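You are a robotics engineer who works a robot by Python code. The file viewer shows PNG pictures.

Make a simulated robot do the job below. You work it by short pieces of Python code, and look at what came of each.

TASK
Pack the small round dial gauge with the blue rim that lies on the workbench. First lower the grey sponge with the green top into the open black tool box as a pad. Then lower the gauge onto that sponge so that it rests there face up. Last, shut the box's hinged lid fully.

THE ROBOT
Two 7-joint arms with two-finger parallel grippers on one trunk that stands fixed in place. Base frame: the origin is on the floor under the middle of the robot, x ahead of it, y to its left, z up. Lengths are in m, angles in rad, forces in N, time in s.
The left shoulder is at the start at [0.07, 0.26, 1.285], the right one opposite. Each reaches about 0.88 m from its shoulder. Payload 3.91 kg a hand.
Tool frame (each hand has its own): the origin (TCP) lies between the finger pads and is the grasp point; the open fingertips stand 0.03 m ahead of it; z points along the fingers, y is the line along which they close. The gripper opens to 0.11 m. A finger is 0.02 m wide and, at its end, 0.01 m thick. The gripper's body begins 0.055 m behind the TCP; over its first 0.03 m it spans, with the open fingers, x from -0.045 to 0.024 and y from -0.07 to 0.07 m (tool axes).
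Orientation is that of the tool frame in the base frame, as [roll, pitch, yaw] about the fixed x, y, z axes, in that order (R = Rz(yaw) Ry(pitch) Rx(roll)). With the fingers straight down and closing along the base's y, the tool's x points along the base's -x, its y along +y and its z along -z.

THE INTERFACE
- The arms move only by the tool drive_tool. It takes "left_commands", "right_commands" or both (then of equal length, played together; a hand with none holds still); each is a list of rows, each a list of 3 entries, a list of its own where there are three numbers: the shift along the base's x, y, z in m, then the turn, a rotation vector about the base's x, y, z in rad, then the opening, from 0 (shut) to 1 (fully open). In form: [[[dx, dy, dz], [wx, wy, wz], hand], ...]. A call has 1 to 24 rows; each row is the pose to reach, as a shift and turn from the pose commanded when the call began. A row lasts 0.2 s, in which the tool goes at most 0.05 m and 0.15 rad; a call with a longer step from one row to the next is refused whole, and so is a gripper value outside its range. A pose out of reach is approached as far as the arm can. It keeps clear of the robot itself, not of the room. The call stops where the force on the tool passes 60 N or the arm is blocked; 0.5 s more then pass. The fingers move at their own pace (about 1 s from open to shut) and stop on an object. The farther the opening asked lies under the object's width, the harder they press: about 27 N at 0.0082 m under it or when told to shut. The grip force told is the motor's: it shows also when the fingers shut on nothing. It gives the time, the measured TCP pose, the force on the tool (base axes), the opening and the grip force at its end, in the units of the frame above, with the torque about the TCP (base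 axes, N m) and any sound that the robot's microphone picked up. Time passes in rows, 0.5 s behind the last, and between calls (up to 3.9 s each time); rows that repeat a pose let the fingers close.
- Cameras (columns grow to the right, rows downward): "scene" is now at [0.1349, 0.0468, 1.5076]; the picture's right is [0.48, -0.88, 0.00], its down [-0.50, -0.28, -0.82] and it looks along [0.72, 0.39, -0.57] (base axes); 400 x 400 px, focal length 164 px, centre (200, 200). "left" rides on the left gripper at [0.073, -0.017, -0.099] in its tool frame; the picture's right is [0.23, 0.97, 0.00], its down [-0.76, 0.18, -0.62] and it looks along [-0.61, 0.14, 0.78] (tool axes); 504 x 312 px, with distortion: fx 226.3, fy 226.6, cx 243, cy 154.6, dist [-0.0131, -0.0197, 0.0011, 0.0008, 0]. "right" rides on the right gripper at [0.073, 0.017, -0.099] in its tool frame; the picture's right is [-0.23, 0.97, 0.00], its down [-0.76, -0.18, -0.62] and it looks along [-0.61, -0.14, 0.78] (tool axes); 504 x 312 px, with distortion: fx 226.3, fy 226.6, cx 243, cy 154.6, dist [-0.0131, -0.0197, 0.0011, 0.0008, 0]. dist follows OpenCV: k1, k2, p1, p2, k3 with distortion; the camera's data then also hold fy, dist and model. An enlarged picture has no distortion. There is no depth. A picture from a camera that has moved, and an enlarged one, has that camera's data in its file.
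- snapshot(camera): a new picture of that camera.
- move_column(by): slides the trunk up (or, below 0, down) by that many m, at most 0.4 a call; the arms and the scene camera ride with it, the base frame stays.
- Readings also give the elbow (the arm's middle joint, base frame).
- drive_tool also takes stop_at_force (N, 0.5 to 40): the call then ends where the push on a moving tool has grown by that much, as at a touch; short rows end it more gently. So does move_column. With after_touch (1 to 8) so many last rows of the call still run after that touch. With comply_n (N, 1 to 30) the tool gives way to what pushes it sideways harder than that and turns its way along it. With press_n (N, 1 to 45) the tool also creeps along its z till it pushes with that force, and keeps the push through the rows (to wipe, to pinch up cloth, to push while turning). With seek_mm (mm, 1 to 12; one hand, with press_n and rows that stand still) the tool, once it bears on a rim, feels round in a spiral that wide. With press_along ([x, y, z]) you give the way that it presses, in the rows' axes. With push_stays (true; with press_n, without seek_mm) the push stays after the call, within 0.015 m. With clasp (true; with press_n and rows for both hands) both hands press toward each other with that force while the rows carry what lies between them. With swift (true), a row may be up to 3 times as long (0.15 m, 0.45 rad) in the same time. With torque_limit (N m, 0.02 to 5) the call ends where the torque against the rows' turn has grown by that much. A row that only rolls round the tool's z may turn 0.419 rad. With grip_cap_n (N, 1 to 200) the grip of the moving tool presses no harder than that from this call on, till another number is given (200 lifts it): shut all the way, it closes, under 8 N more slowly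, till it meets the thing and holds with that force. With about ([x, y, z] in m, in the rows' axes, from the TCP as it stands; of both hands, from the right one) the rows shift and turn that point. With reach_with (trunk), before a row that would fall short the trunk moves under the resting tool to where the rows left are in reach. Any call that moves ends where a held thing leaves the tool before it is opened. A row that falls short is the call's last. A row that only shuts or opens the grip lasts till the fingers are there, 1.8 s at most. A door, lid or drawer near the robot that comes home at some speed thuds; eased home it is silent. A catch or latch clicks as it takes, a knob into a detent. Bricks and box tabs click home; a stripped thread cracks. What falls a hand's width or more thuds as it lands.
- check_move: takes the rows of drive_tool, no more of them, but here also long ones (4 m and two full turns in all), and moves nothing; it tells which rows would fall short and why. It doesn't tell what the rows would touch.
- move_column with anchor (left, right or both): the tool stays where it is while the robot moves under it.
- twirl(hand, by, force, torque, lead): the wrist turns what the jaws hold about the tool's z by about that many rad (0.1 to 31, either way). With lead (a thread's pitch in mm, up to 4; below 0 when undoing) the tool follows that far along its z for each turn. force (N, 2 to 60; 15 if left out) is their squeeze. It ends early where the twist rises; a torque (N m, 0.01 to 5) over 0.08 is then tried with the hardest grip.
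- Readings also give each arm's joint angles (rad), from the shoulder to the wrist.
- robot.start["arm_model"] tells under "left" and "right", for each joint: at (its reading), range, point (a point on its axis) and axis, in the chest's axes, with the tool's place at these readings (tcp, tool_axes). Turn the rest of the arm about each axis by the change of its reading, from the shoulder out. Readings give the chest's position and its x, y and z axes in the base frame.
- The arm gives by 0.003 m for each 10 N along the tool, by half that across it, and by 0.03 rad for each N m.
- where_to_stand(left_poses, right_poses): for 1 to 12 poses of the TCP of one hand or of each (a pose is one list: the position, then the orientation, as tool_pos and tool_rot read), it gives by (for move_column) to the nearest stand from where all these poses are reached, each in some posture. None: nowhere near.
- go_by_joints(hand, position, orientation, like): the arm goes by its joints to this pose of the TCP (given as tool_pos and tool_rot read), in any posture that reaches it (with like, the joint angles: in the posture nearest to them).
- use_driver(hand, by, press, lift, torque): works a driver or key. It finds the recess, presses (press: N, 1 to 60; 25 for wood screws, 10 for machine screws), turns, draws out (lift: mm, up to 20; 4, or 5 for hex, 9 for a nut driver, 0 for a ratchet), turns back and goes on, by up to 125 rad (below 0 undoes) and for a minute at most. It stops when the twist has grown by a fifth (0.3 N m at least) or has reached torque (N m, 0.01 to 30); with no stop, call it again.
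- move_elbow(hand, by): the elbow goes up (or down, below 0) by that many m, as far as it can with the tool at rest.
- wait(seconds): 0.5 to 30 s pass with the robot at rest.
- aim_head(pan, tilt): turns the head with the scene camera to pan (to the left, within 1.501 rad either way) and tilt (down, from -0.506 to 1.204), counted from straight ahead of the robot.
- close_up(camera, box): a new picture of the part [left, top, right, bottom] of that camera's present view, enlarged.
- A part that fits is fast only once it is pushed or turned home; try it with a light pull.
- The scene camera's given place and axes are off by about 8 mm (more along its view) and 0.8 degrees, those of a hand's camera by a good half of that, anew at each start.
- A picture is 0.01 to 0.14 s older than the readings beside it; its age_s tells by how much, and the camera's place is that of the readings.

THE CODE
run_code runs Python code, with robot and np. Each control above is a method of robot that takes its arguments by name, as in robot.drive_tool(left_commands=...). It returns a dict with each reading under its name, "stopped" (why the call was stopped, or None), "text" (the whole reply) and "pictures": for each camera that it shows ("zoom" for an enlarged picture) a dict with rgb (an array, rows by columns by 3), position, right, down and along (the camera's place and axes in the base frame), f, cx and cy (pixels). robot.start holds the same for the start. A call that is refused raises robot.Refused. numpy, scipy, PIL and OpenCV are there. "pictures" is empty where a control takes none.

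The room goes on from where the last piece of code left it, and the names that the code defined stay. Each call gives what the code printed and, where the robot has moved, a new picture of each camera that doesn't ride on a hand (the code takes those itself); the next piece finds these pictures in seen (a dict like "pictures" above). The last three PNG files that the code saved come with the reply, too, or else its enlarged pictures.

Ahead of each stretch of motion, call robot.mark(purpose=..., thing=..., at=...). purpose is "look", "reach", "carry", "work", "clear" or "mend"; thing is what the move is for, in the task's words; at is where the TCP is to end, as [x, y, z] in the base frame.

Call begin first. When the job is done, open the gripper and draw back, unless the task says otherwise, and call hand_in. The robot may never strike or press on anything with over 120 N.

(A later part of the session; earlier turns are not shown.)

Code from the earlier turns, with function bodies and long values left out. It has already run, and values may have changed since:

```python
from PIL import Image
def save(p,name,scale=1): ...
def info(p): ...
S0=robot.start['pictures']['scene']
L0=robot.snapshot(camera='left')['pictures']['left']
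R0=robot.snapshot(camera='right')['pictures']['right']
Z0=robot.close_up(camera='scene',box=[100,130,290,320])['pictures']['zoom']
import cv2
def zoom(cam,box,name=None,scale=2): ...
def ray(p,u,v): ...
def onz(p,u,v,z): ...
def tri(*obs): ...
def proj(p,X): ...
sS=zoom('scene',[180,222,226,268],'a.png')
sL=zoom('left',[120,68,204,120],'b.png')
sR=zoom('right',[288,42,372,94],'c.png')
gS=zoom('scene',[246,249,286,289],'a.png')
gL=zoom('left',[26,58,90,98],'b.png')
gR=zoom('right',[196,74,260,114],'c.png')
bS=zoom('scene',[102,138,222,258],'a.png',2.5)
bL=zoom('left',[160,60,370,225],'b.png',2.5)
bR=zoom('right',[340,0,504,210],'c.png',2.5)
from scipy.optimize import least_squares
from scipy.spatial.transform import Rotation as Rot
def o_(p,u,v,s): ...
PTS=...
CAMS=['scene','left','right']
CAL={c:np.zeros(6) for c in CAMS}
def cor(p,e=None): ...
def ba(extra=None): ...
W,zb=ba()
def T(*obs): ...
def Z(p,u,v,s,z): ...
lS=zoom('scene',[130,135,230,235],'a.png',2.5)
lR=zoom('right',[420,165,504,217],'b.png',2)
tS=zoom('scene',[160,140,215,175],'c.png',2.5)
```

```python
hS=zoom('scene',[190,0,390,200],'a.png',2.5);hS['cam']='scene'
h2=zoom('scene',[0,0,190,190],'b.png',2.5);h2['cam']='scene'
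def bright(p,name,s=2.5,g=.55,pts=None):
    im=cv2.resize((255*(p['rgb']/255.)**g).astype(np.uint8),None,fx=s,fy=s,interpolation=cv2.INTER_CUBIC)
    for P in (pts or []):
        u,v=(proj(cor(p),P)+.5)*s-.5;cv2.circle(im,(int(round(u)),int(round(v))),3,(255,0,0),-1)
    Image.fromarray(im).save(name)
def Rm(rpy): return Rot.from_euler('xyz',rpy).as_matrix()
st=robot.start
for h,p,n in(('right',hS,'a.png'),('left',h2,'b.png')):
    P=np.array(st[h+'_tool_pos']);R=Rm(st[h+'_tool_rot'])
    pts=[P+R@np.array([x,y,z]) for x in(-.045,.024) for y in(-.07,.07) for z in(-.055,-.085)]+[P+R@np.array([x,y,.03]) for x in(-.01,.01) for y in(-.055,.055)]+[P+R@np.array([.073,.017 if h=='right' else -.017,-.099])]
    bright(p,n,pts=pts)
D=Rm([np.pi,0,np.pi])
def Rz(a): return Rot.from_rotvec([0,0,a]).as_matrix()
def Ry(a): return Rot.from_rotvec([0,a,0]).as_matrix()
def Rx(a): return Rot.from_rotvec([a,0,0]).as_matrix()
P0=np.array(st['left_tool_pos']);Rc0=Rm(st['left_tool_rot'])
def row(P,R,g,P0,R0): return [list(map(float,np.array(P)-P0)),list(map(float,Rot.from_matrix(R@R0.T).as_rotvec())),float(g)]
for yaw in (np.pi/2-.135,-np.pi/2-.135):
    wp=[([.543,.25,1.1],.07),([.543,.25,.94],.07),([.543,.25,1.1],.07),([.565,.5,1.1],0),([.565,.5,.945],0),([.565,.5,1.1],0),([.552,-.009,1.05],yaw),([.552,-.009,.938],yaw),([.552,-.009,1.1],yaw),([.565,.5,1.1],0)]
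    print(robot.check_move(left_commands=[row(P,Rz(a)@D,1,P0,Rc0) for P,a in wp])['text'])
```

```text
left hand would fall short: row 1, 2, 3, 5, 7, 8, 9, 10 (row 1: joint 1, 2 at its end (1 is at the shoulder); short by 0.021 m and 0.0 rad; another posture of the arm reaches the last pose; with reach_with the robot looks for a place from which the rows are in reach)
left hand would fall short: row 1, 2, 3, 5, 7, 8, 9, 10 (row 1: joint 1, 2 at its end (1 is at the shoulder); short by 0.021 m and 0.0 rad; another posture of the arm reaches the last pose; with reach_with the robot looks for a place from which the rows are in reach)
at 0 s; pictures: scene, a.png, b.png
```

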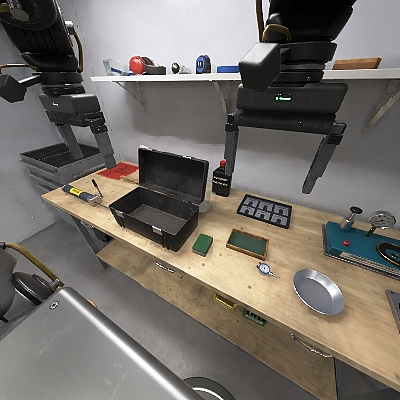

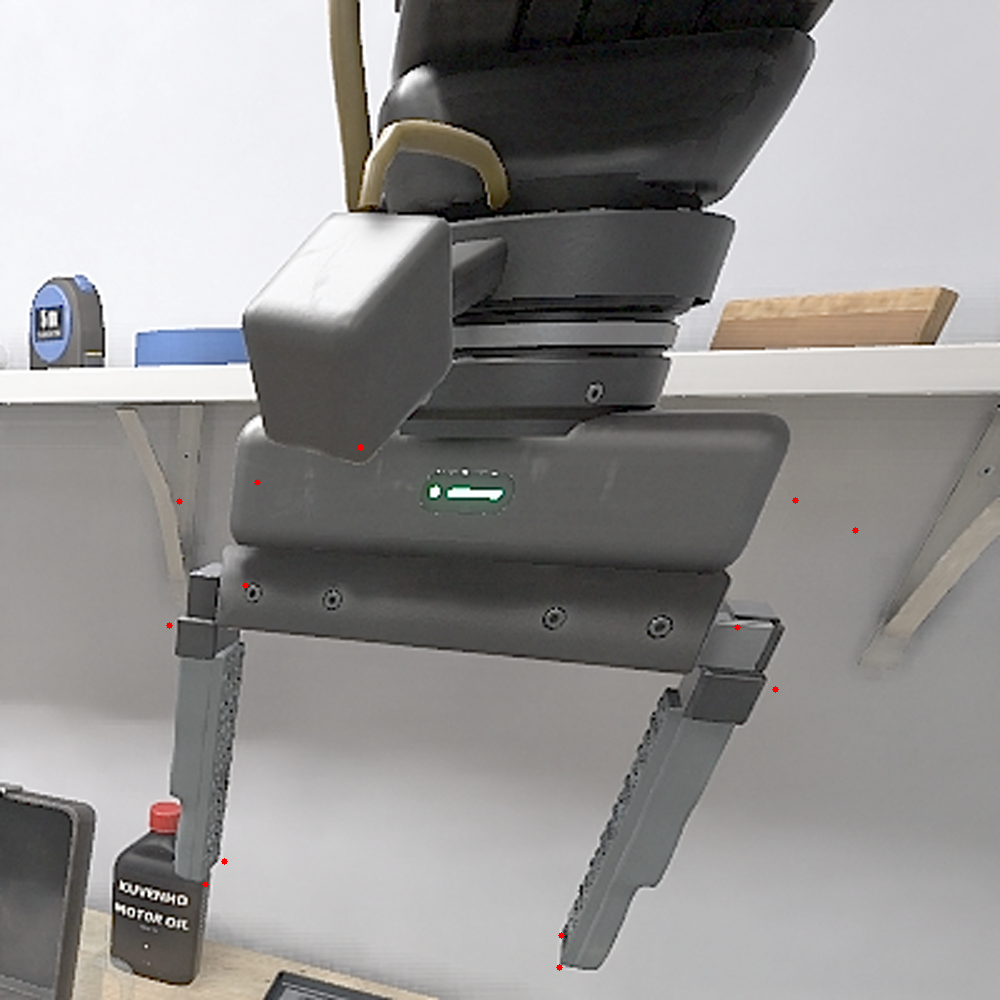

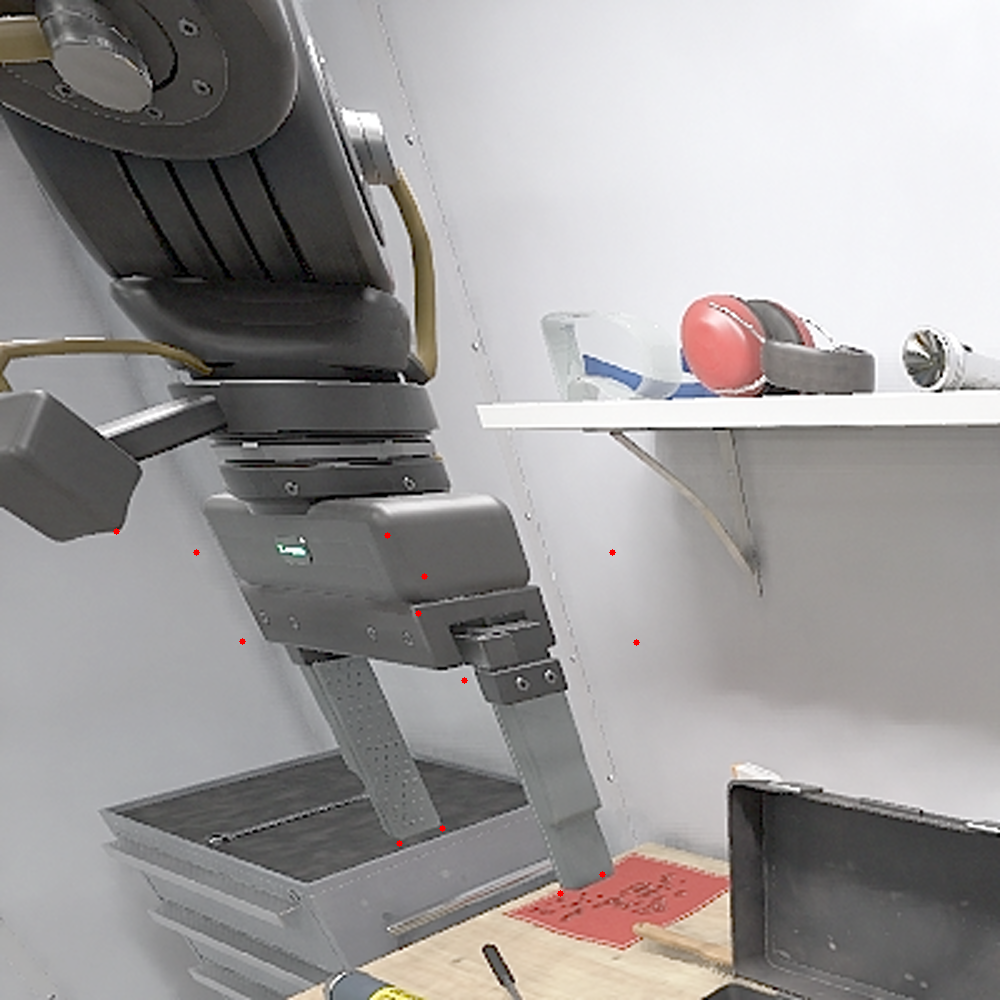

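```python
AM=st['arm_model']
def fk(h,q,cz=1.2853):
    m=AM[h];R=np.eye(3);t=np.zeros(3);pts=[]
    for i in range(7):
        p=np.array(m['point'][i]);a=np.array(m['axis'][i]);a=a/np.linalg.norm(a)
        pts.append(R@p+t)
        Ri=cv2.Rodrigues(a*(q[i]-m['at'][i]))[0]
        t=t+R@(p-Ri@p);R=R@Ri
    c=np.array([.0011,0,cz])
    return R@np.array(m['tcp'])+t+c,R@np.array(m['tool_axes']).T,np.array(pts)+c
RNG=np.array(AM['left']['range'])
def ik(h,P,R,q0,cz=1.2853,w=1e-3,qref=None):
    qref=np.array(q0 if qref is None else qref)
    def r(q):
        p,Rr,_=fk(h,q,cz);return np.r_[p-P,.3*cv2.Rodrigues(Rr@R.T)[0].ravel(),w*(q-qref)]
    s=least_squares(r,np.clip(q0,RNG[:,0]+1e-3,RNG[:,1]-1e-3),bounds=(RNG[:,0],RNG[:,1]),max_nfev=60)
    return s.x,np.linalg.norm(s.fun[:6])
def marg(q): return np.minimum(q-RNG[:,0],RNG[:,1]-q).min()
rng=np.random.default_rng(0)
def sols(h,P,R,cz=1.2853,n=25):
    out=[]
    for i in range(n):
        q,e=ik(h,np.array(P),R,rng.uniform(RNG[:,0],RNG[:,1]),cz)
        if e<1e-3: out.append(q)
    out.sort(key=lambda q:q[1])
    return out
np.set_printoptions(suppress=True,precision=3,linewidth=160)
print(fk('left',np.zeros(7)))
for nm,P,a in [('sponge',[.543,.25,.94],.07),('box',[.565,.5,.945],0),('gauge+',[.552,-.009,.938],np.pi/2-.135),('gauge-',[.552,-.009,.938],-np.pi/2-.135)]:
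    print(nm)
    for q in sols('left',P,Rz(a)@D)[::2]: print(q,round(marg(q),2),fk('left',q)[2][3])
```

```text
(array([0.071, 0.26 , 0.407]), array([[-1., -0.,  0.],
       [-0.,  1.,  0.],
       [-0.,  0., -1.]]), array([[0.071, 0.188, 1.285],
       [0.071, 0.26 , 1.285],
       [0.071, 0.26 , 1.172],
       [0.102, 0.26 , 0.907],
       [0.071, 0.26 , 0.675],
       [0.071, 0.26 , 0.597],
       [0.071, 0.26 , 0.542]]))
sponge
[ 1.898 -0.376  2.566  1.696  0.679  0.207 -2.759] 0.0 [0.419 0.137 1.376]
[ 1.899  0.328 -2.566  1.697 -0.664  0.211  2.948] 0.0 [0.424 0.366 1.378]
[ 1.422  0.562 -1.596  1.572 -1.466 -0.125  2.646] 0.0 [0.404 0.435 1.235]
box
[ 1.721  0.103  2.214  1.277  0.97   0.324 -3.002] 0.0 [0.443 0.324 1.323]
[ 1.785  0.788 -2.385  1.277 -0.967  0.325  2.099] 0.18 [0.351 0.513 1.323]
[ 1.541  0.866 -1.825  1.169 -1.308  0.089  1.888] 0.16 [0.339 0.529 1.27 ]
[ 1.386  0.869 -1.487  1.102 -1.466 -0.08   1.794] 0.0 [0.335 0.529 1.239]
[ 1.386  0.869 -1.487  1.102 -1.466 -0.08   1.794] 0.0 [0.335 0.529 1.239]
[ 1.421  0.871 -1.565  1.117 -1.431 -0.039  1.814] 0.03 [0.335 0.53  1.246]
gauge+
[ 1.816 -0.25  -2.466  1.319 -0.667  0.44  -1.607] 0.1 [0.428 0.147 1.35 ]
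[ 1.433 -0.091 -1.628  1.073 -1.466 -0.099 -2.113] 0.0 [0.441 0.195 1.232]
gauge-
[ 1.715 -0.173 -2.231  1.26  -0.946  0.333  1.357] 0.23 [0.439 0.171 1.32 ]
[ 1.561 -0.109 -1.905  1.161 -1.26   0.122  1.155] 0.21 [0.444 0.19  1.272]
[ 1.433 -0.092 -1.628  1.072 -1.466 -0.099  1.027] 0.0 [0.441 0.195 1.232]
at 0 s; pictures: none, as the robot has not moved
```

```python
qL=np.array(st['left_joint angles'])
for ref in ([1.9,.5,-2.0,1.6,-1.1,.1,2.7],[1.7,.56,-1.6,1.6,-1.4,.1,2.6],[2.2,.4,-2.3,1.6,-.9,.4,2.7]):
    q1,e=ik('left',np.array([.535,.25,1.12]),Rz(.07)@D,np.array(ref))
    print(q1,e)
    for s in np.linspace(0,1,9):
        p,R,pts=fk('left',qL+(q1-qL)*s);print('  ',p,R[:,2],pts[3])
for nm,P,phi in [('open',[.72,.53,1.24],.35),('open',[.72,.53,1.24],.6),('mid',[.62,.53,1.23],.35),('45',[.53,.53,1.19],.6),('end',[.45,.53,1.08],.8),('end',[.45,.53,1.06],1.2)]:
  for yaw in (-np.pi/2,np.pi/2):
    print(nm,phi,yaw)
    s=sols('left',P,Ry(-phi)@Rz(yaw)@D,n=16)
    s.sort(key=lambda q:-marg(q))
    for q in s[:3]: print('  ',q,round(marg(q),2),fk('left',q)[2][3])
```

```text
[ 2.082  0.521 -2.083  1.776 -1.245  0.381  2.845] 1.936469328275108e-06
   [0.323 0.421 1.39 ] [ 0.001  0.001 -1.   ] [0.069 0.459 1.608]
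   [0.3   0.501 1.346] [ 0.14  -0.22  -0.965] [0.014 0.54  1.535]
   [0.303 0.534 1.269] [ 0.216 -0.426 -0.878] [0.002 0.6   1.441]
   [0.338 0.515 1.189] [ 0.205 -0.594 -0.778] [0.038 0.633 1.35 ]
   [0.39  0.454 1.13 ] [ 0.111 -0.694 -0.711] [0.112 0.637 1.287]
   [0.438 0.372 1.1  ] [-0.024 -0.694 -0.719] [0.204 0.615 1.266]
   [0.473 0.298 1.089] [-0.13  -0.573 -0.809] [0.292 0.569 1.291]
   [0.501 0.253 1.093] [-0.133 -0.332 -0.934] [0.354 0.503 1.355]
   [0.535 0.25  1.12 ] [-0. -0. -1.] [0.377 0.425 1.439]
[ 1.937  0.565 -1.825  1.742 -1.466  0.294  2.794] 1.6208681670187172e-06
   [0.323 0.421 1.39 ] [ 0.001  0.001 -1.   ] [0.069 0.459 1.608]
   [0.301 0.5   1.35 ] [ 0.136 -0.196 -0.971] [0.018 0.538 1.538]
   [0.302 0.538 1.277] [ 0.209 -0.38  -0.901] [0.006 0.597 1.448]
   [0.331 0.529 1.198] [ 0.204 -0.534 -0.82 ] [0.036 0.631 1.359]
   [0.38  0.479 1.136] [ 0.125 -0.632 -0.765] [0.104 0.638 1.292]
   [0.43  0.405 1.101] [ 0.003 -0.64  -0.769] [0.192 0.619 1.262]
   [0.471 0.33  1.089] [-0.099 -0.534 -0.84 ] [0.281 0.576 1.274]
   [0.503 0.275 1.095] [-0.114 -0.312 -0.943] [0.351 0.514 1.324]
   [0.535 0.25  1.12 ] [ 0. -0. -1.] [0.387 0.437 1.398]
[ 2.189  0.461 -2.288  1.8   -1.049  0.442  2.898] 1.153594256059445e-06
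   [0.323 0.421 1.39 ] [ 0.001  0.001 -1.   ] [0.069 0.459 1.608]
   [0.3   0.501 1.343] [ 0.144 -0.243 -0.959] [0.012 0.543 1.532]
   [0.307 0.53  1.261] [ 0.221 -0.467 -0.856] [0.002 0.603 1.433]
   [0.346 0.502 1.181] [ 0.202 -0.645 -0.737] [0.042 0.634 1.341]
   [0.4   0.43  1.126] [ 0.093 -0.745 -0.661] [0.122 0.636 1.281]
   [0.445 0.341 1.099] [-0.056 -0.736 -0.675] [0.219 0.609 1.269]
   [0.474 0.267 1.089] [-0.164 -0.601 -0.782] [0.305 0.558 1.306]
   [0.499 0.234 1.091] [-0.154 -0.345 -0.926] [0.359 0.489 1.38 ]
   [0.535 0.25  1.12 ] [-0. -0. -1.] [0.368 0.407 1.471]
open 0.35 -1.5707963267948966
   [ 1.456  0.393  0.385  0.696 -0.605 -1.886 -1.505] 0.12 [0.417 0.416 1.274]
   [ 1.41   0.376  0.288  0.797 -0.237 -1.902 -1.81 ] 0.1 [0.42  0.407 1.259]
   [ 1.797  0.324  0.168  0.035  0.995 -1.419 -2.902] 0.0 [0.412 0.385 1.395]
open 0.35 1.5707963267948966
   [ 1.424  0.379  0.339  0.767 -0.402 -1.9    1.465] 0.11 [0.419 0.41  1.264]
   [ 1.412  0.376  0.302  0.792 -0.278 -1.903  1.365] 0.1 [0.42  0.407 1.26 ]
open 0.6 -1.5707963267948966
   [ 1.26   0.302  0.457  1.12  -0.226 -1.841 -1.893] 0.17 [0.42  0.386 1.203]
   [ 1.265  0.338  0.213  1.088  0.48  -1.844 -2.414] 0.16 [0.419 0.392 1.208]
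   [-0.943  2.431  0.721  1.    -0.835  0.43   0.448] 0.13 [0.328 0.491 1.443]
open 0.6 1.5707963267948966
   [ 2.124  0.227  2.207  0.928  1.022  0.32  -1.261] 0.36 [0.39  0.369 1.461]
   [ 1.405  0.355  0.007  0.822  1.216 -1.825  0.1  ] 0.18 [0.426 0.392 1.257]
   [ 1.994  0.195  1.837  0.775  1.285  0.041 -0.999] 0.18 [0.408 0.363 1.428]
mid 0.35 -1.5707963267948966
   [-0.67   2.45   0.328  1.326 -0.794  0.596  0.61 ] 0.12 [0.279 0.493 1.501]
   [-0.624  2.551  0.081  1.372 -0.502  0.663  0.782] 0.01 [0.28  0.469 1.524]
   [ 2.396  0.77  -2.566  1.27  -1.033  0.505  0.47 ] 0.0 [0.282 0.511 1.476]
mid 0.35 1.5707963267948966
   [ 2.129  0.115  1.898  1.178  1.323  0.324 -1.299] 0.14 [0.392 0.332 1.474]
   [ 2.146  0.876 -1.955  1.128 -1.442  0.22  -2.903] 0.02 [0.299 0.532 1.419]
   [ 2.125  0.879 -1.909  1.117 -1.466  0.195 -2.916] 0.0 [0.301 0.533 1.416]
45 0.6 -1.5707963267948966
   [-0.485  1.908  0.613  1.875 -1.054  0.007  0.567] 0.41 [0.16  0.611 1.399]
   [2.437 0.18  2.196 1.892 0.857 0.056 1.134] 0.37 [0.323 0.353 1.554]
   [-0.773  1.831  1.037  1.856 -1.228 -0.046  0.524] 0.24 [0.168 0.619 1.363]
45 0.6 1.5707963267948966
   [ 2.516  0.241  2.306  1.904  0.702  0.085 -2.052] 0.26 [0.3   0.373 1.567]
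   [ 2.237  1.326 -1.93   1.85  -1.283 -0.064 -2.629] 0.18 [0.172 0.62  1.351]
   [ 2.07   1.336 -1.714  1.843 -1.345 -0.086 -2.643] 0.12 [0.177 0.621 1.338]
end 0.8 -1.5707963267948966
   [ 1.116  1.716 -1.26   2.201 -0.676 -0.369  0.336] 0.31 [0.052 0.639 1.305]
   [ 0.884  1.731 -1.074  2.202 -0.621 -0.366  0.342] 0.31 [0.054 0.638 1.318]
   [ 0.578  1.769 -0.846  2.203 -0.526 -0.362  0.352] 0.31 [0.06  0.635 1.34 ]
end 0.8 1.5707963267948966
   [-0.439  2.311 -0.664  2.205  0.433 -0.36  -2.687] 0.25 [0.196 0.552 1.494]
   [ 0.294  1.838 -0.675  2.205 -0.39  -0.358 -2.776] 0.23 [0.071 0.63  1.37 ]
   [ 0.598  1.766 -0.86   2.204 -0.533 -0.363 -2.791] 0.21 [0.059 0.636 1.338]
end 1.2 -1.5707963267948966
   [-0.331  0.726  0.765  2.192 -0.908 -0.448 -0.367] 0.32 [0.005 0.527 1.024]
   [-0.364  0.752  0.747  2.193 -0.857 -0.444 -0.362] 0.32 [-0.001  0.534  1.033]
   [ 0.448  1.738 -1.308  2.198  0.546 -0.427 -0.197] 0.32 [0.064 0.638 1.319]
end 1.2 1.5707963267948966
   [-0.277  0.683  0.795  2.19  -0.993 -0.455  2.765] 0.24 [0.015 0.516 1.011]
at 0 s; pictures: none, as the robot has not moved
```

```python
Pg=np.array([.538,.251,1.17]);Rg=Rz(.065)@D
q1,e=ik('left',Pg,Rg,np.array([2.2,.48,-2.2,1.78,-1.2,.45,2.85]));print(q1,e)
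low=[]
for s in np.linspace(0,1,21):
    p,R,pts=fk('left',qL+(q1-qL)*s);low.append(min((p+R@np.array([x,y,.03]))[2] for x in(-.01,.01) for y in(-.065,.065)))
print(min(low))
assert e<1e-3 and min(low)>1.06
def rpy(R): return list(map(float,Rot.from_matrix(R).as_euler('xyz')))
robot.mark(purpose='reach',thing='grey sponge with the green top',at=[.543,.252,.941])
r=robot.go_by_joints(hand='left',position=Pg.tolist(),orientation=rpy(Rg),like=q1.tolist())
print(r['text'])
def snap(cam='left',name='l.png'):
    p=robot.snapshot(camera=cam)['pictures'][cam];p['cam']=cam
    if name: save(p,name,2)
    return p
def zoom(cam,box,name=None,scale=2):
    p=robot.close_up(camera=cam,box=[int(b) for b in box])['pictures']['zoom'];p['cam']=cam
    if name: save(p,name,scale)
    return p
L1=snap()
```

```text
[ 2.221  0.481 -2.164  1.74  -1.218  0.516  2.815] 1.9098210397077934e-07
1.056696096455267
Traceback (most recent call last):
  File "code10", line 8, in <module>
    assert e<1e-3 and min(low)>1.06
           ^^^^^^^^^^^^^^^^^^^^^^^^
AssertionError
at 0 s; pictures: none, as the robot has not moved
```

```python
Pg=np.array([.538,.251,1.195]);Rg=Rz(.065)@D
q1,e=ik('left',Pg,Rg,np.array([2.2,.48,-2.2,1.78,-1.2,.45,2.85]));print(q1,e)
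low=[]
for s in np.linspace(0,1,21):
    p,R,pts=fk('left',qL+(q1-qL)*s);low.append(min((p+R@np.array([x,y,.03]))[2] for x in(-.01,.01) for y in(-.065,.065)))
print(min(low))
assert e<1e-3 and min(low)>1.06
def rpy(R): return list(map(float,Rot.from_matrix(R).as_euler('xyz')))
def snap(cam='left',name='l.png'):
    p=robot.snapshot(camera=cam)['pictures'][cam];p['cam']=cam
    if name: save(p,name,2)
    return p
def zoom(cam,box,name=None,scale=2):
    p=robot.close_up(camera=cam,box=[int(b) for b in box])['pictures']['zoom'];p['cam']=cam
    if name: save(p,name,scale)
    return p
robot.mark(purpose='reach',thing='grey sponge with the green top',at=[.543,.252,.941])
r=robot.go_by_joints(hand='left',position=Pg.tolist(),orientation=rpy(Rg),like=q1.tolist())
print(r['text'])
L1=snap()
```

```text
[ 2.241  0.482 -2.115  1.706 -1.294  0.552  2.775] 4.2780296210188446e-07
1.0700451503865718
clock: 7.3
left_tool_pos: [0.5385, 0.2502, 1.1947]
left_tool_rot: [3.141, -0.003, -3.079]
left_force: [-0.7, -0.7, -0.4]
left_ft_torque: [0.0, 0.01, -0.01]
left_grip_width: 0.1101
left_grasp_force: 0.1
left_joint angles: [2.224, 0.483, -2.089, 1.696, -1.321, 0.543, 2.761]
left_elbow: [0.3562, 0.4114, 1.4853]
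right_tool_pos: [0.3832, 0.0578, 1.4045]
right_tool_rot: [3.141, -0.002, 3.14]
right_force: [1.0, 0.2, 0.0]
right_ft_torque: [-0.01, 0.03, -0.02]
right_grip_width: 0.1098
right_grasp_force: 0.0
right_joint angles: [2.8, -0.173, -2.035, 1.445, -0.913, 1.279, -2.932]
right_elbow: [0.2055, -0.167, 1.6278]
trunk travel left (down, up): [-0.795, 0.145]
chest position: [0.0005, -0.0004, 1.2852]
chest axes: [[1.0, 0.0, -0.0003], [0.0, 1.0, -0.0003], [0.0003, 0.0003, 1.0]]
head pan, tilt: [0.503, 0.609]
at 7 s; pictures: scene, l.png
```

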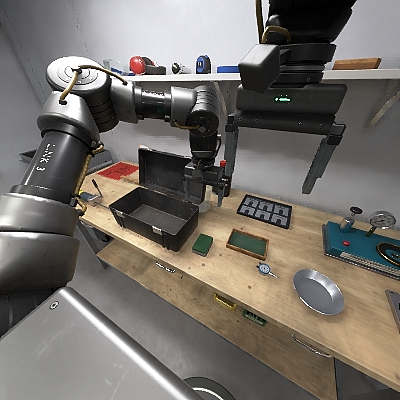

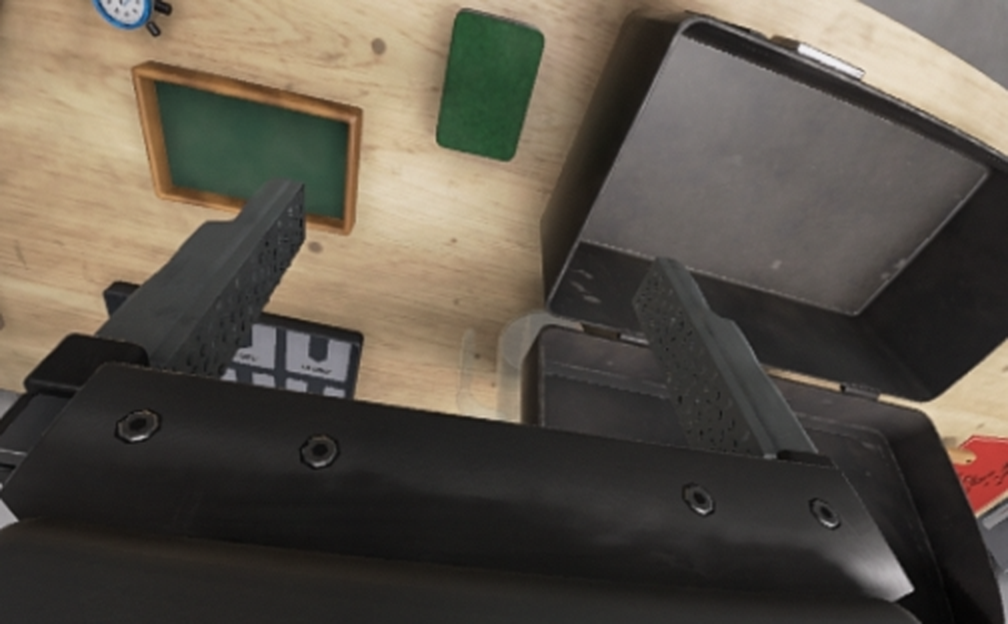

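```python
s1=zoom('left',[170,0,310,87],'a.png')
s2=zoom('left',[20,0,190,125],'b.png')
s3=zoom('left',[260,0,504,210],'c.png',2.5)
for n in W: print(n,[((proj(cor(p),W[n])+.5)*s-.5).round() for p,s in((s1,2),(s2,2),(s3,2.5))])
```

```text
k1* [array([155., 162.]), array([931., 157.]), array([-12., 163.])]
k2* [array([-846., -296.]), array([ 289., -136.]), array([-471.,  -47.])]
k3* [array([1959.,  305.]), array([2089.,  249.]), array([816., 229.])]
k4* [array([ 444., -200.]), array([1117.,  -75.]), array([121.,  -3.])]
k5* [array([-645., -618.]), array([ 417., -344.]), array([-379., -195.])]
hub [array([-817.,  -66.]), array([307.,  11.]), array([-458.,   59.])]
tip [array([-1123.,  -223.]), array([111., -90.]), array([-598.,  -13.])]
floor [array([1563.,  941.]), array([1835.,  657.]), array([634., 521.])]
lid1 [array([1749., 1640.]), array([1955., 1106.]), array([720., 842.])]
lid2 [array([1402., 1538.]), array([1732., 1041.]), array([561., 795.])]
lid3 [array([1338., 1514.]), array([1690., 1025.]), array([531., 784.])]
h1 [array([1012., 1189.]), array([1481.,  816.]), array([381., 635.])]
h2 [array([1172., 1224.]), array([1584.,  839.]), array([455., 651.])]
h3 [array([1812., 1378.]), array([1995.,  938.]), array([749., 721.])]
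h4 [array([1949., 1407.]), array([2083.,  956.]), array([812., 735.])]
at 7 s; pictures: a.png, b.png, c.png
```

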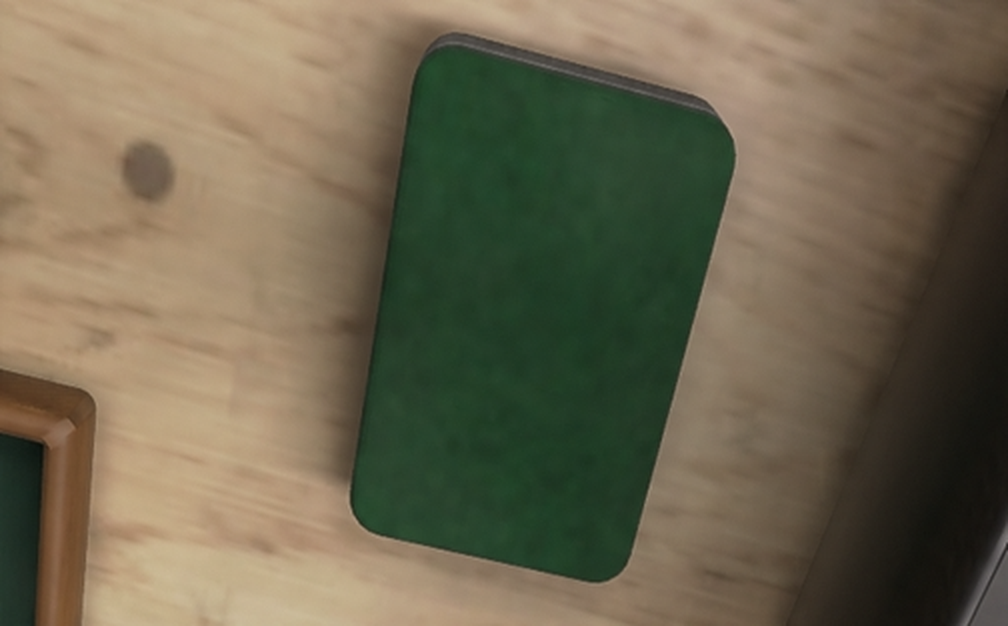

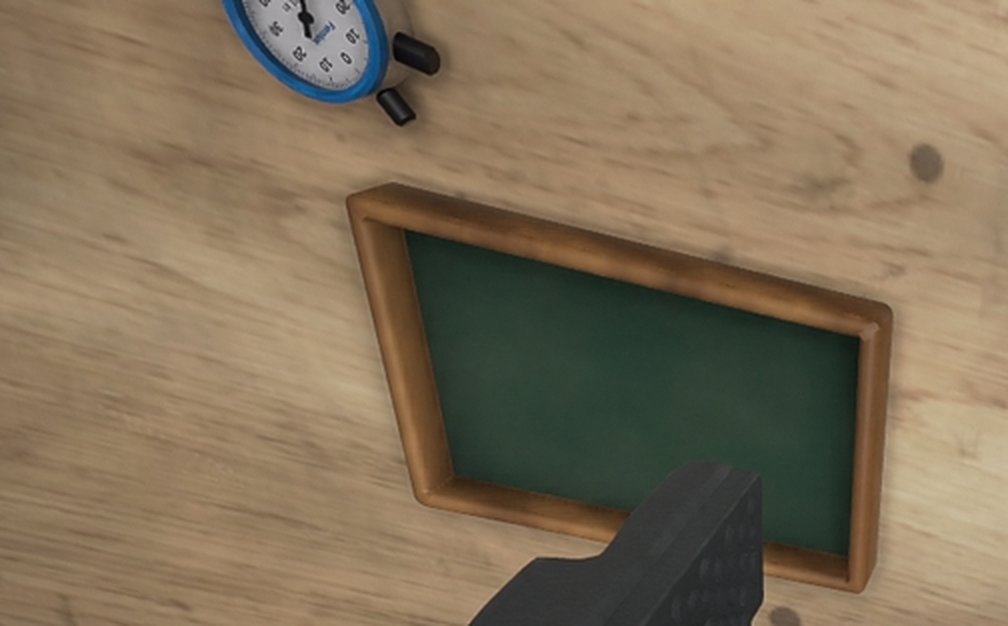

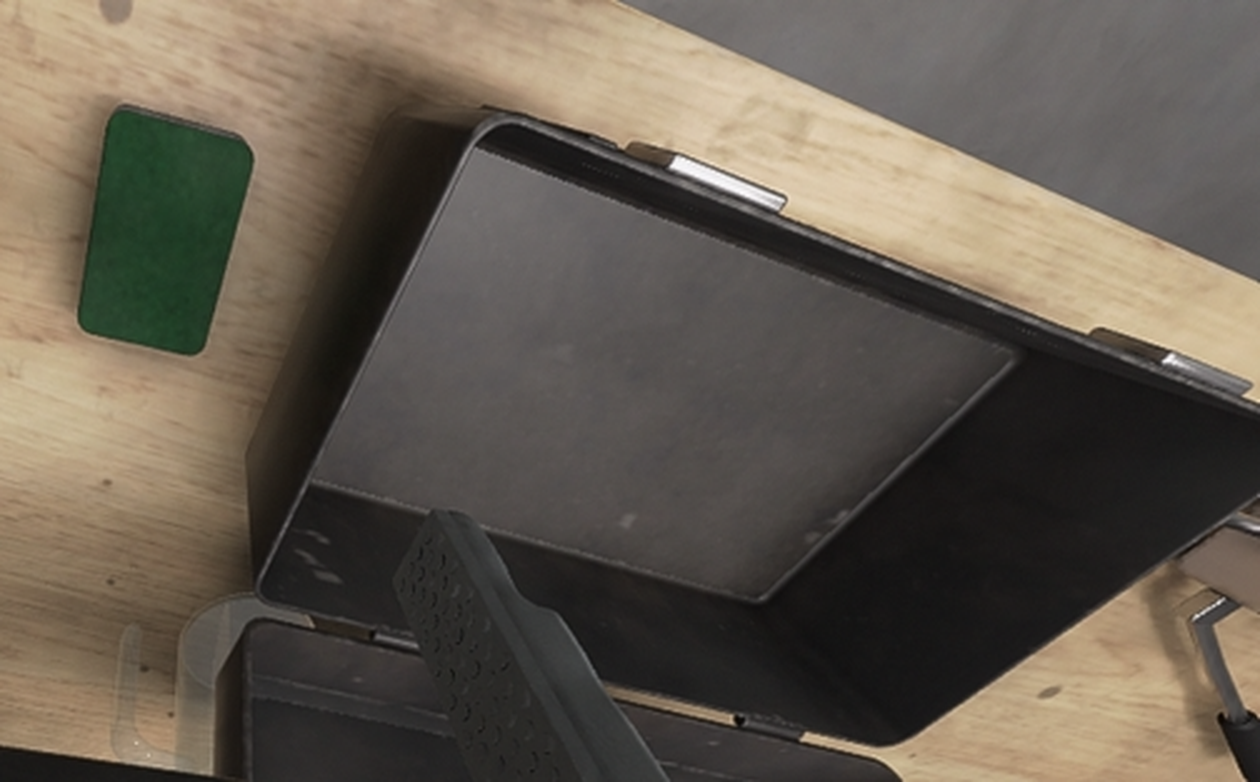

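```python
PTS['k1*'].append(o_(s1,147,172,2));PTS['hub'].append(o_(s2,306,18,2));PTS['floor'].append(o_(s3,628,521,2.5))
PTS['h1'].append(o_(s3,374,635,2.5));PTS['h3'].append(o_(s3,738,720,2.5));PTS['h4'].append(o_(s3,802,735,2.5))
W,zb=ba()
def green(p,z):
    a=p['rgb'].astype(int);m=((a[...,1]>a[...,0]+12)&(a[...,1]>a[...,2]+8)).astype(np.uint8)
    c=max(cv2.findContours(m,cv2.RETR_EXTERNAL,cv2.CHAIN_APPROX_NONE)[0],key=cv2.contourArea)[:,0]
    q=cor(p);P=np.array([onz(q,u,v,z)[:2] for u,v in c])
    return cv2.minAreaRect((P*1000).astype(np.float32))
print('sponge near L',T(o_(sS,216,455,2),o_(sL,645,186,2),o_(sR,658,100,2),o_(s1,727,126,2)))
print('sponge near R',T(o_(sS,443,537,2),o_(sL,350,146,2),o_(sR,360,190,2),o_(s1,431,53,2)))
print('sponge far L',T(o_(sS,366,198,2),o_(sL,654,562,2),o_(sR,668,517,2),o_(s1,618,577,2)))
print(green(s1,zb+.029))
print('rim FR',T(o_(bS,608,806,2.5),o_(bL,270,142,2.5),o_(bR,634,204,2.5),o_(s3,490,117,2.5)))
print('rim BR',T(o_(bS,806,568,2.5),o_(bL,243,467,2.5),o_(s3,259,596,2.5)))
print('rim BL',T(o_(bS,303,408,2.5),o_(bL,888,573,2.5),o_(bR,1187,376,2.5),o_(s3,898,744,2.5)))
print('floor BL',T(o_(bS,343,553,2.5),o_(bL,832,446,2.5),o_(bR,1022,314,2.5),o_(s3,760,600,2.5)))
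for uv in[(466,145),(376,335),(262,573)]:print(Z(s3,*uv,2.5,zb+.121))
for uv in[(374,135),(247,455)]:print(Z(s3,*uv,2.5,zb))
print('tray',T(o_(gS,398,178,2),o_(gL,639,600,2),o_(gR,641,570,2),o_(s2,347,199,2)),Z(s2,888,318,2,zb+.02))
```

```text
scene [ 0.003  0.006 -0.015 -0.022  0.004  0.01 ]
left [ 0.    -0.     0.002 -0.002 -0.     0.002]
right [ 0.001  0.002 -0.001 -0.003  0.006 -0.   ]
zb 0.8988893048040368 0.0032742541364264026 cost 13.101287531994014 125
k1* [0.545 0.167 0.899] [np.float64(0.2), np.float64(0.4), np.float64(0.2), np.float64(0.2)]
k2* [ 0.524 -0.022  0.899] [np.float64(0.4), np.float64(0.2), np.float64(0.3)]
k3* [0.457 0.562 0.899] [np.float64(0.2), np.float64(0.4), np.float64(0.2)]
k4* [0.469 0.211 0.899] [np.float64(0.3), np.float64(0.1), np.float64(0.4)]
k5* [0.468 0.021 0.899] [np.float64(0.3), np.float64(0.3), np.float64(0.3)]
hub [ 0.555 -0.011  0.919] [np.float64(0.0), np.float64(0.6), np.float64(0.3), np.float64(0.2)]
tip [ 0.548 -0.067  0.908] [np.float64(0.4), np.float64(0.1), np.float64(0.6)]
floor [0.623 0.586 0.904] [np.float64(0.5), np.float64(0.3), np.float64(0.2), np.float64(0.2)]
lid1 [0.73  0.635 1.057] [np.float64(0.4), np.float64(0.1), np.float64(0.2)]
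lid2 [0.728 0.534 1.048] [np.float64(0.2), np.float64(0.2), np.float64(0.3)]
lid3 [0.725 0.514 1.047] [np.float64(0.4), np.float64(0.4), np.float64(0.3)]
h1 [0.666 0.399 1.025] [np.float64(0.4), np.float64(0.5), np.float64(0.3), np.float64(0.1)]
h2 [0.665 0.439 1.026] [np.float64(0.1), np.float64(0.8), np.float64(0.8)]
h3 [0.668 0.623 1.023] [np.float64(0.7), np.float64(0.3), np.float64(0.7), np.float64(0.3)]
h4 [0.667 0.665 1.024] [np.float64(0.7), np.float64(0.3), np.float64(0.7), np.float64(0.3)]
sponge near L (array([0.499, 0.281, 0.928]), [0.0008, 0.0009, 0.0008, 0.0012])
sponge near R (array([0.504, 0.221, 0.929]), [0.0012, 0.0002, 0.0006, 0.0006])
sponge far L (array([0.59 , 0.287, 0.929]), [0.001, 0.0002, 0.0003, 0.001])
((546.9150390625, 254.02377319335938), (95.2736587524414, 64.61197662353516), 3.7762856483459473)
rim FR (array([0.462, 0.335, 1.022]), [0.0008, 0.0017, 0.0017, 0.0005])
rim BR (array([0.658, 0.335, 1.026]), [0.0009, 0.0009, 0.0002])
rim BL (array([0.661, 0.731, 1.019]), [0.0007, 0.0009, 0.0008, 0.0008])
floor BL (array([0.653, 0.718, 0.904]), [0.0007, 0.0004, 0.0014, 0.0014])
[0.47  0.333 1.02 ]
[0.534 0.334 1.02 ]
[0.649 0.334 1.02 ]
[0.48  0.337 0.899]
[0.65  0.339 0.899]
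tray (array([ 0.604, -0.007,  0.922]), [0.0001, 0.0006, 0.0004, 0.0001]) [0.592 0.164 0.919]
at 7 s; pictures: none, as the robot has not moved
```

```python
from scipy.spatial.transform import Slerp
CMD=dict(P=Pg.copy(),R=Rg.copy(),g=1.)
def show(r):
    print('stopped:',r['stopped'],'| t',r['clock'])
    for k in('tool_pos','tool_rot','force','ft_torque','grip_width','grasp_force','joint angles','elbow'): print('  ',k,r['left_'+k])
    for l in r['text'].split('\n'):
        if not l.startswith(('left_tool','left_force:','left_ft','left_gr','left_joint','left_elbow','right_','clock','trunk','chest axes','head')): print('  ',l)
def rows_of(poses): return [row(P,R,g,CMD['P'],CMD['R']) for P,R,g in poses]
def ease(n,a=.25):
    t=(np.arange(n)+.5)/n;v=np.minimum(1,np.minimum(t,1-t)/a);return np.cumsum(v)/v.sum()
def line(P,R=None,g=None,n=8,a=.25):
    R=CMD['R'] if R is None else R;g=CMD['g'] if g is None else g
    sl=Slerp([0,1],Rot.from_matrix([CMD['R'],R]))
    return [(CMD['P']+(np.array(P)-CMD['P'])*s,sl(min(s,1)).as_matrix(),CMD['g']+(g-CMD['g'])*min(1,2*s)) for s in ease(n,a)]
def check(poses): 
    t=robot.check_move(left_commands=rows_of(poses))['text'];print(t);return 'short' not in t
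def drive(poses,**k):
    global r
    r=robot.drive_tool(left_commands=rows_of(poses),**k)
    if r['stopped'] or any(x in k for x in('press_n','comply_n')):
        CMD.update(P=np.array(r['left_tool_pos']),R=Rm(r['left_tool_rot']),g=poses[-1][2])
    else: CMD.update(P=np.array(poses[-1][0],float),R=poses[-1][1],g=poses[-1][2])
    show(r);return r
ps=line([.547,.253,.938],g=.78,n=9)
if check(ps):
    drive(ps);L2=snap();zoom('scene',[160,190,250,280],'z.png')
```

```text
every row is in reach
stopped: None | t 9.7
   tool_pos [0.5459, 0.2541, 0.9377]
   tool_rot [-3.139, -0.001, -3.077]
   force [0.2, 0.2, 0.3]
   ft_torque [0.02, 0.0, 0.0]
   grip_width 0.0863
   grasp_force 0.0
   joint angles [1.672, 0.51, -2.077, 1.618, -1.108, 0.07, 2.735]
   elbow [0.4146, 0.4171, 1.3076]
   left joints allow a turn about the tool's z of: [5.934, -0.349]
   chest position: [0.0002, -0.0006, 1.2855]
at 10 s; pictures: scene, l.png, z.png
```

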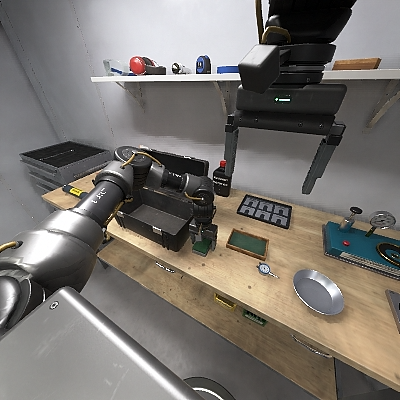

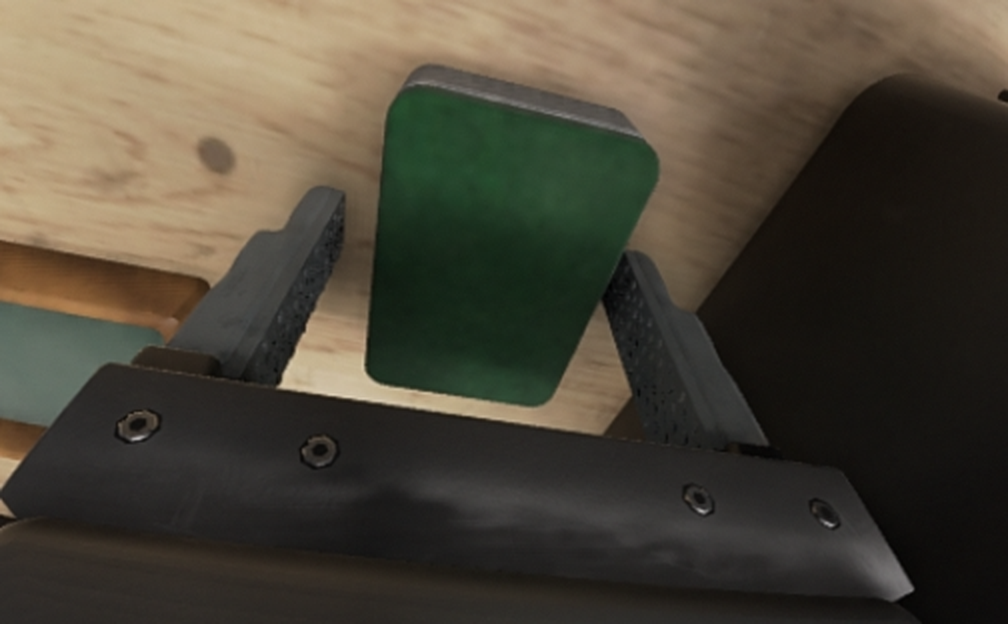

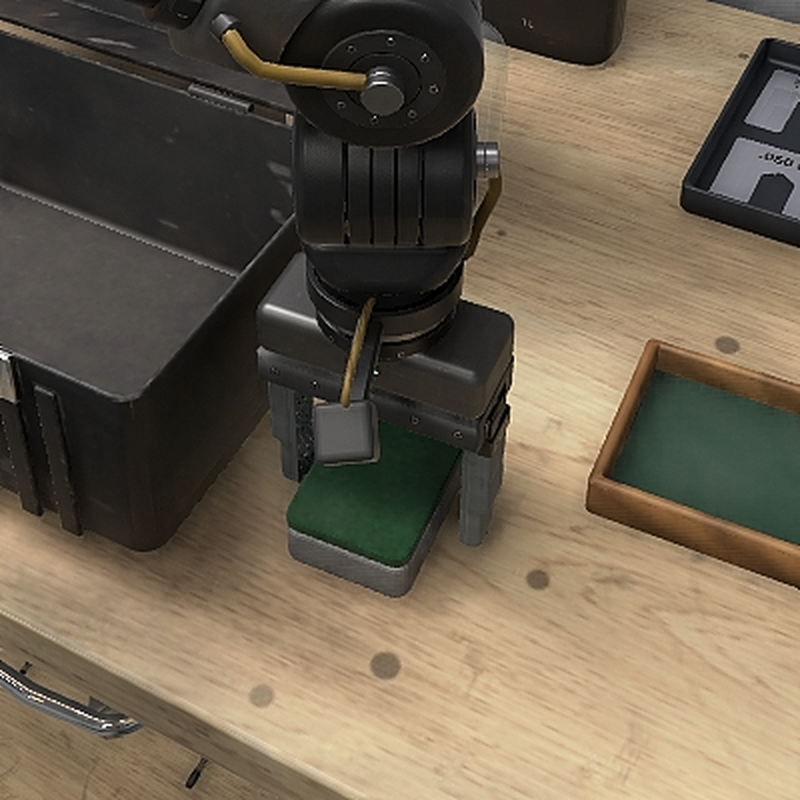

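```python
PTS['k1*'].append(o_(L2,216,154,2))
import io,contextlib
with contextlib.redirect_stdout(io.StringIO()): W,zb=ba()
print(zb,W['floor'],W['hub'],W['h1'],green(L2,zb+.029))
drive([(CMD['P'],CMD['R'],.45)],grip_cap_n=10)
L3=snap()
```

```text
0.8982499666655902 [0.624 0.587 0.904] [ 0.556 -0.011  0.918] [0.667 0.399 1.025] ((548.9221801757812, 255.6533660888672), (97.37340545654297, 65.9813461303711), 3.3632731437683105)
stopped: None | t 13.1
   tool_pos [0.5459, 0.2543, 0.9382]
   tool_rot [-3.14, -0.004, -3.079]
   force [-0.1, -0.1, 1.2]
   ft_torque [-0.02, -0.01, 0.05]
   grip_width 0.0513
   grasp_force 5.4
   joint angles [1.672, 0.508, -2.075, 1.616, -1.114, 0.073, 2.733]
   elbow [0.4166, 0.4203, 1.3064]
   left_mean force: [-0.08, -0.13, 0.21]
   left joints allow a turn about the tool's z of: [5.934, -0.349]
   chest position: [0.0003, -0.0006, 1.2855]
at 13 s; pictures: scene, l.png
```

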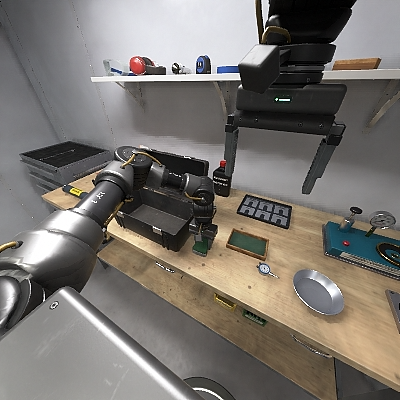

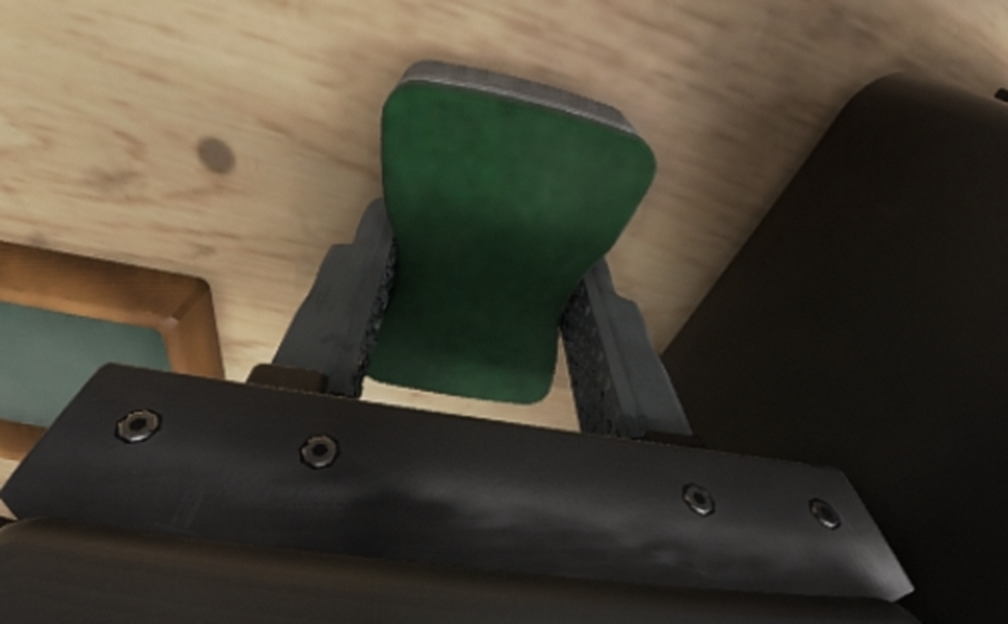

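```python
def path(pts,R=None,g=None,rad=.04,n=None,a=.2,rs=(0,1),gs=(0,1),vmax=.042):
    pts=[CMD['P']]+[np.array(p,float) for p in pts];out=[pts[0]]
    rads=rad if isinstance(rad,(list,tuple)) else [rad]*len(pts)
    for i in range(1,len(pts)-1):
        a0=pts[i-1]-pts[i];b0=pts[i+1]-pts[i];la,lb=np.linalg.norm(a0),np.linalg.norm(b0)
        ra=min(rads[i-1],la*(1 if i==1 else .5));rb=min(rads[i-1],lb*(1 if i==len(pts)-2 else .5))
        A=pts[i]+a0/la*ra;B=pts[i]+b0/lb*rb
        out+=[(1-t)**2*A+2*t*(1-t)*pts[i]+t*t*B for t in np.linspace(0,1,20)]
    out=np.array(out+[pts[-1]]);L=np.r_[0,np.cumsum(np.linalg.norm(np.diff(out,axis=0),axis=1))]
    n=n or int(np.ceil(L[-1]/(vmax*(1-a))))
    R=CMD['R'] if R is None else R;g=CMD['g'] if g is None else g
    sl=Slerp([0,1],Rot.from_matrix([CMD['R'],R]));res=[]
    for i,s in enumerate(ease(n,a)):
        t=(i+1)/n
        res.append((np.array([np.interp(s*L[-1],L,out[:,k]) for k in range(3)]),sl(np.clip((t-rs[0])/(rs[1]-rs[0]),0,1)).as_matrix(),CMD['g']+(g-CMD['g'])*np.clip((t-gs[0])/(gs[1]-gs[0]),0,1)))
    return res
PB=np.array([.567,.475,.943])
ps=path([[.547,.251,1.115],[PB[0],PB[1],1.115],[PB[0],PB[1],.956]],R=D,rad=.065,rs=(.3,.7))
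print(np.array([p[0] for p in ps]))
if check(ps):
    robot.mark(purpose='carry',thing='grey sponge with the green top',at=PB.tolist())
    drive(ps);L4=snap();zoom('scene',[100,150,220,270],'z.png')
```

```text
[[0.547 0.253 0.944]
 [0.547 0.253 0.963]
 [0.547 0.252 0.994]
 [0.547 0.252 1.034]
 [0.547 0.254 1.074]
 [0.549 0.276 1.106]
 [0.553 0.314 1.115]
 [0.556 0.354 1.115]
 [0.56  0.394 1.115]
 [0.563 0.434 1.112]
 [0.566 0.465 1.09 ]
 [0.567 0.475 1.052]
 [0.567 0.475 1.012]
 [0.567 0.475 0.981]
 [0.567 0.475 0.962]
 [0.567 0.475 0.956]]
every row is in reach
stopped: None | t 16.8
   tool_pos [0.566, 0.4745, 0.9575]
   tool_rot [-3.142, 0.0, -3.139]
   force [-0.4, -0.1, 0.6]
   ft_torque [0.02, 0.01, 0.0]
   grip_width 0.051
   grasp_force 4.8
   joint angles [1.73, 0.808, -2.169, 1.302, -1.127, 0.232, 2.084]
   elbow [0.348, 0.5153, 1.3084]
   left joints allow a turn about the tool's z of: [5.236, -1.047]
   chest position: [0.0002, -0.0005, 1.2841]
at 17 s; pictures: scene, l.png, z.png
```

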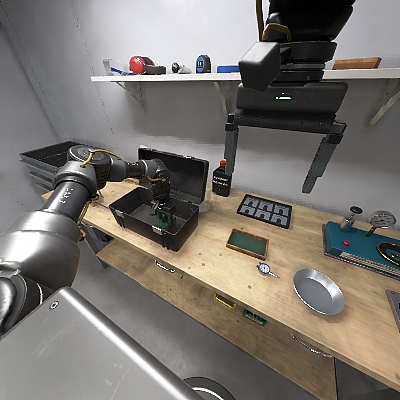

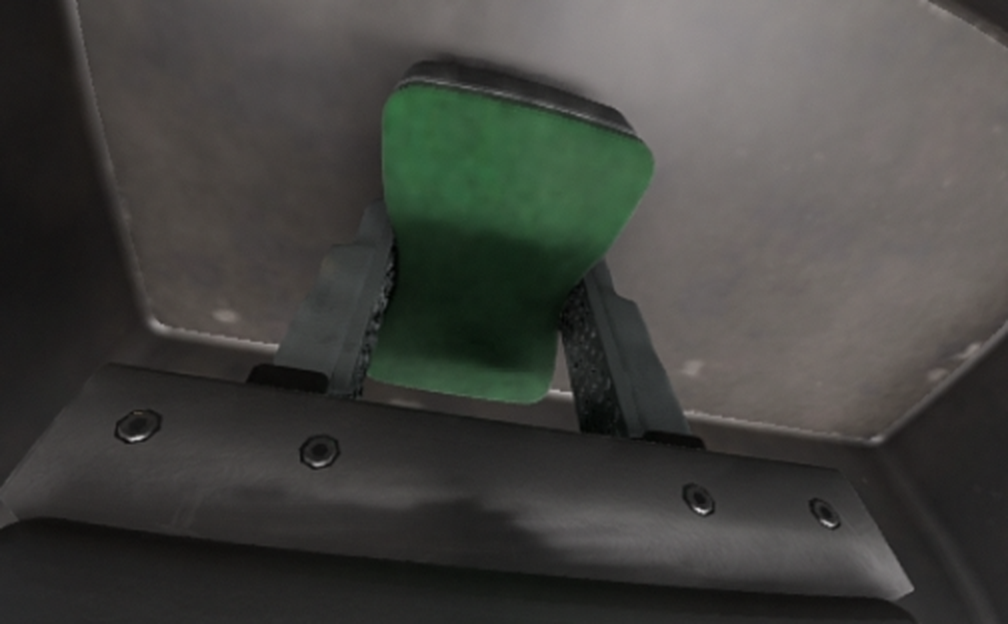

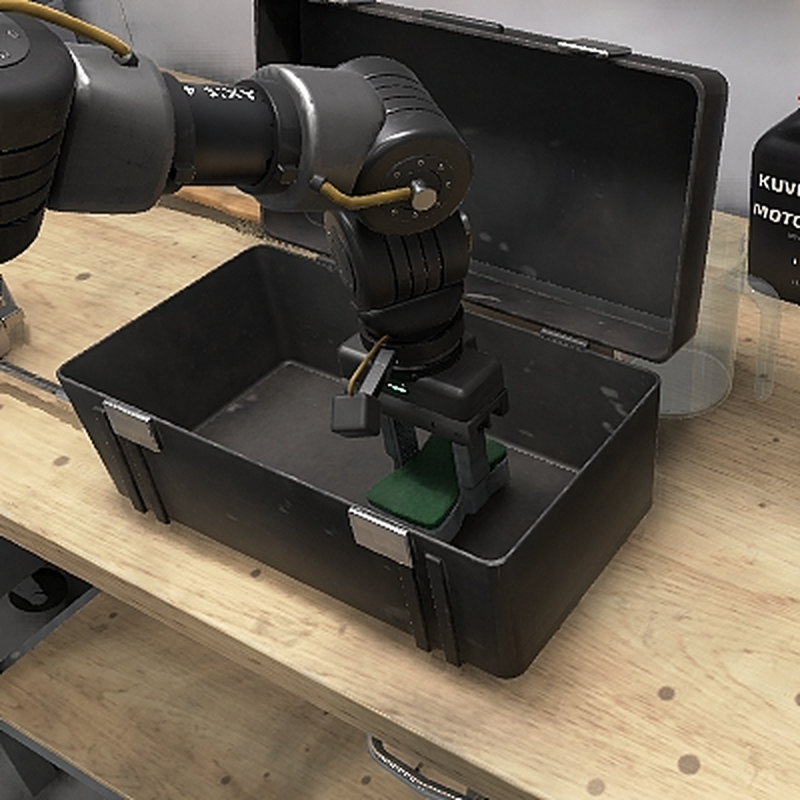

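```python
PTS['floor'].append(o_(L4,692,368,2))
PTS['floor2']=[o_(bL,346,336,2.5),o_(L4,226,316,2)]
with contextlib.redirect_stdout(io.StringIO()): W,zb=ba()
print(zb,W['floor'],W['floor2'],W['hub'],W['h1'])
drive(line([PB[0],PB[1],.9405],n=4),stop_at_force=2.5)
L5=snap()
```

```text
0.8983895794467889 [0.624 0.587 0.905] [0.64  0.376 0.905] [ 0.556 -0.011  0.919] [0.667 0.399 1.026]
stopped: None | t 18.0
   tool_pos [0.5677, 0.4754, 0.9421]
   tool_rot [-3.142, 0.0, -3.141]
   force [-0.4, 0.3, 1.9]
   ft_torque [-0.02, -0.02, 0.0]
   grip_width 0.0511
   grasp_force 5.4
   joint angles [1.695, 0.801, -2.168, 1.279, -1.103, 0.225, 2.077]
   elbow [0.352, 0.514, 1.3013]
   left joints allow a turn about the tool's z of: [5.236, -1.047]
   chest position: [-0.0001, -0.0005, 1.2841]
at 18 s; pictures: scene, l.png
```

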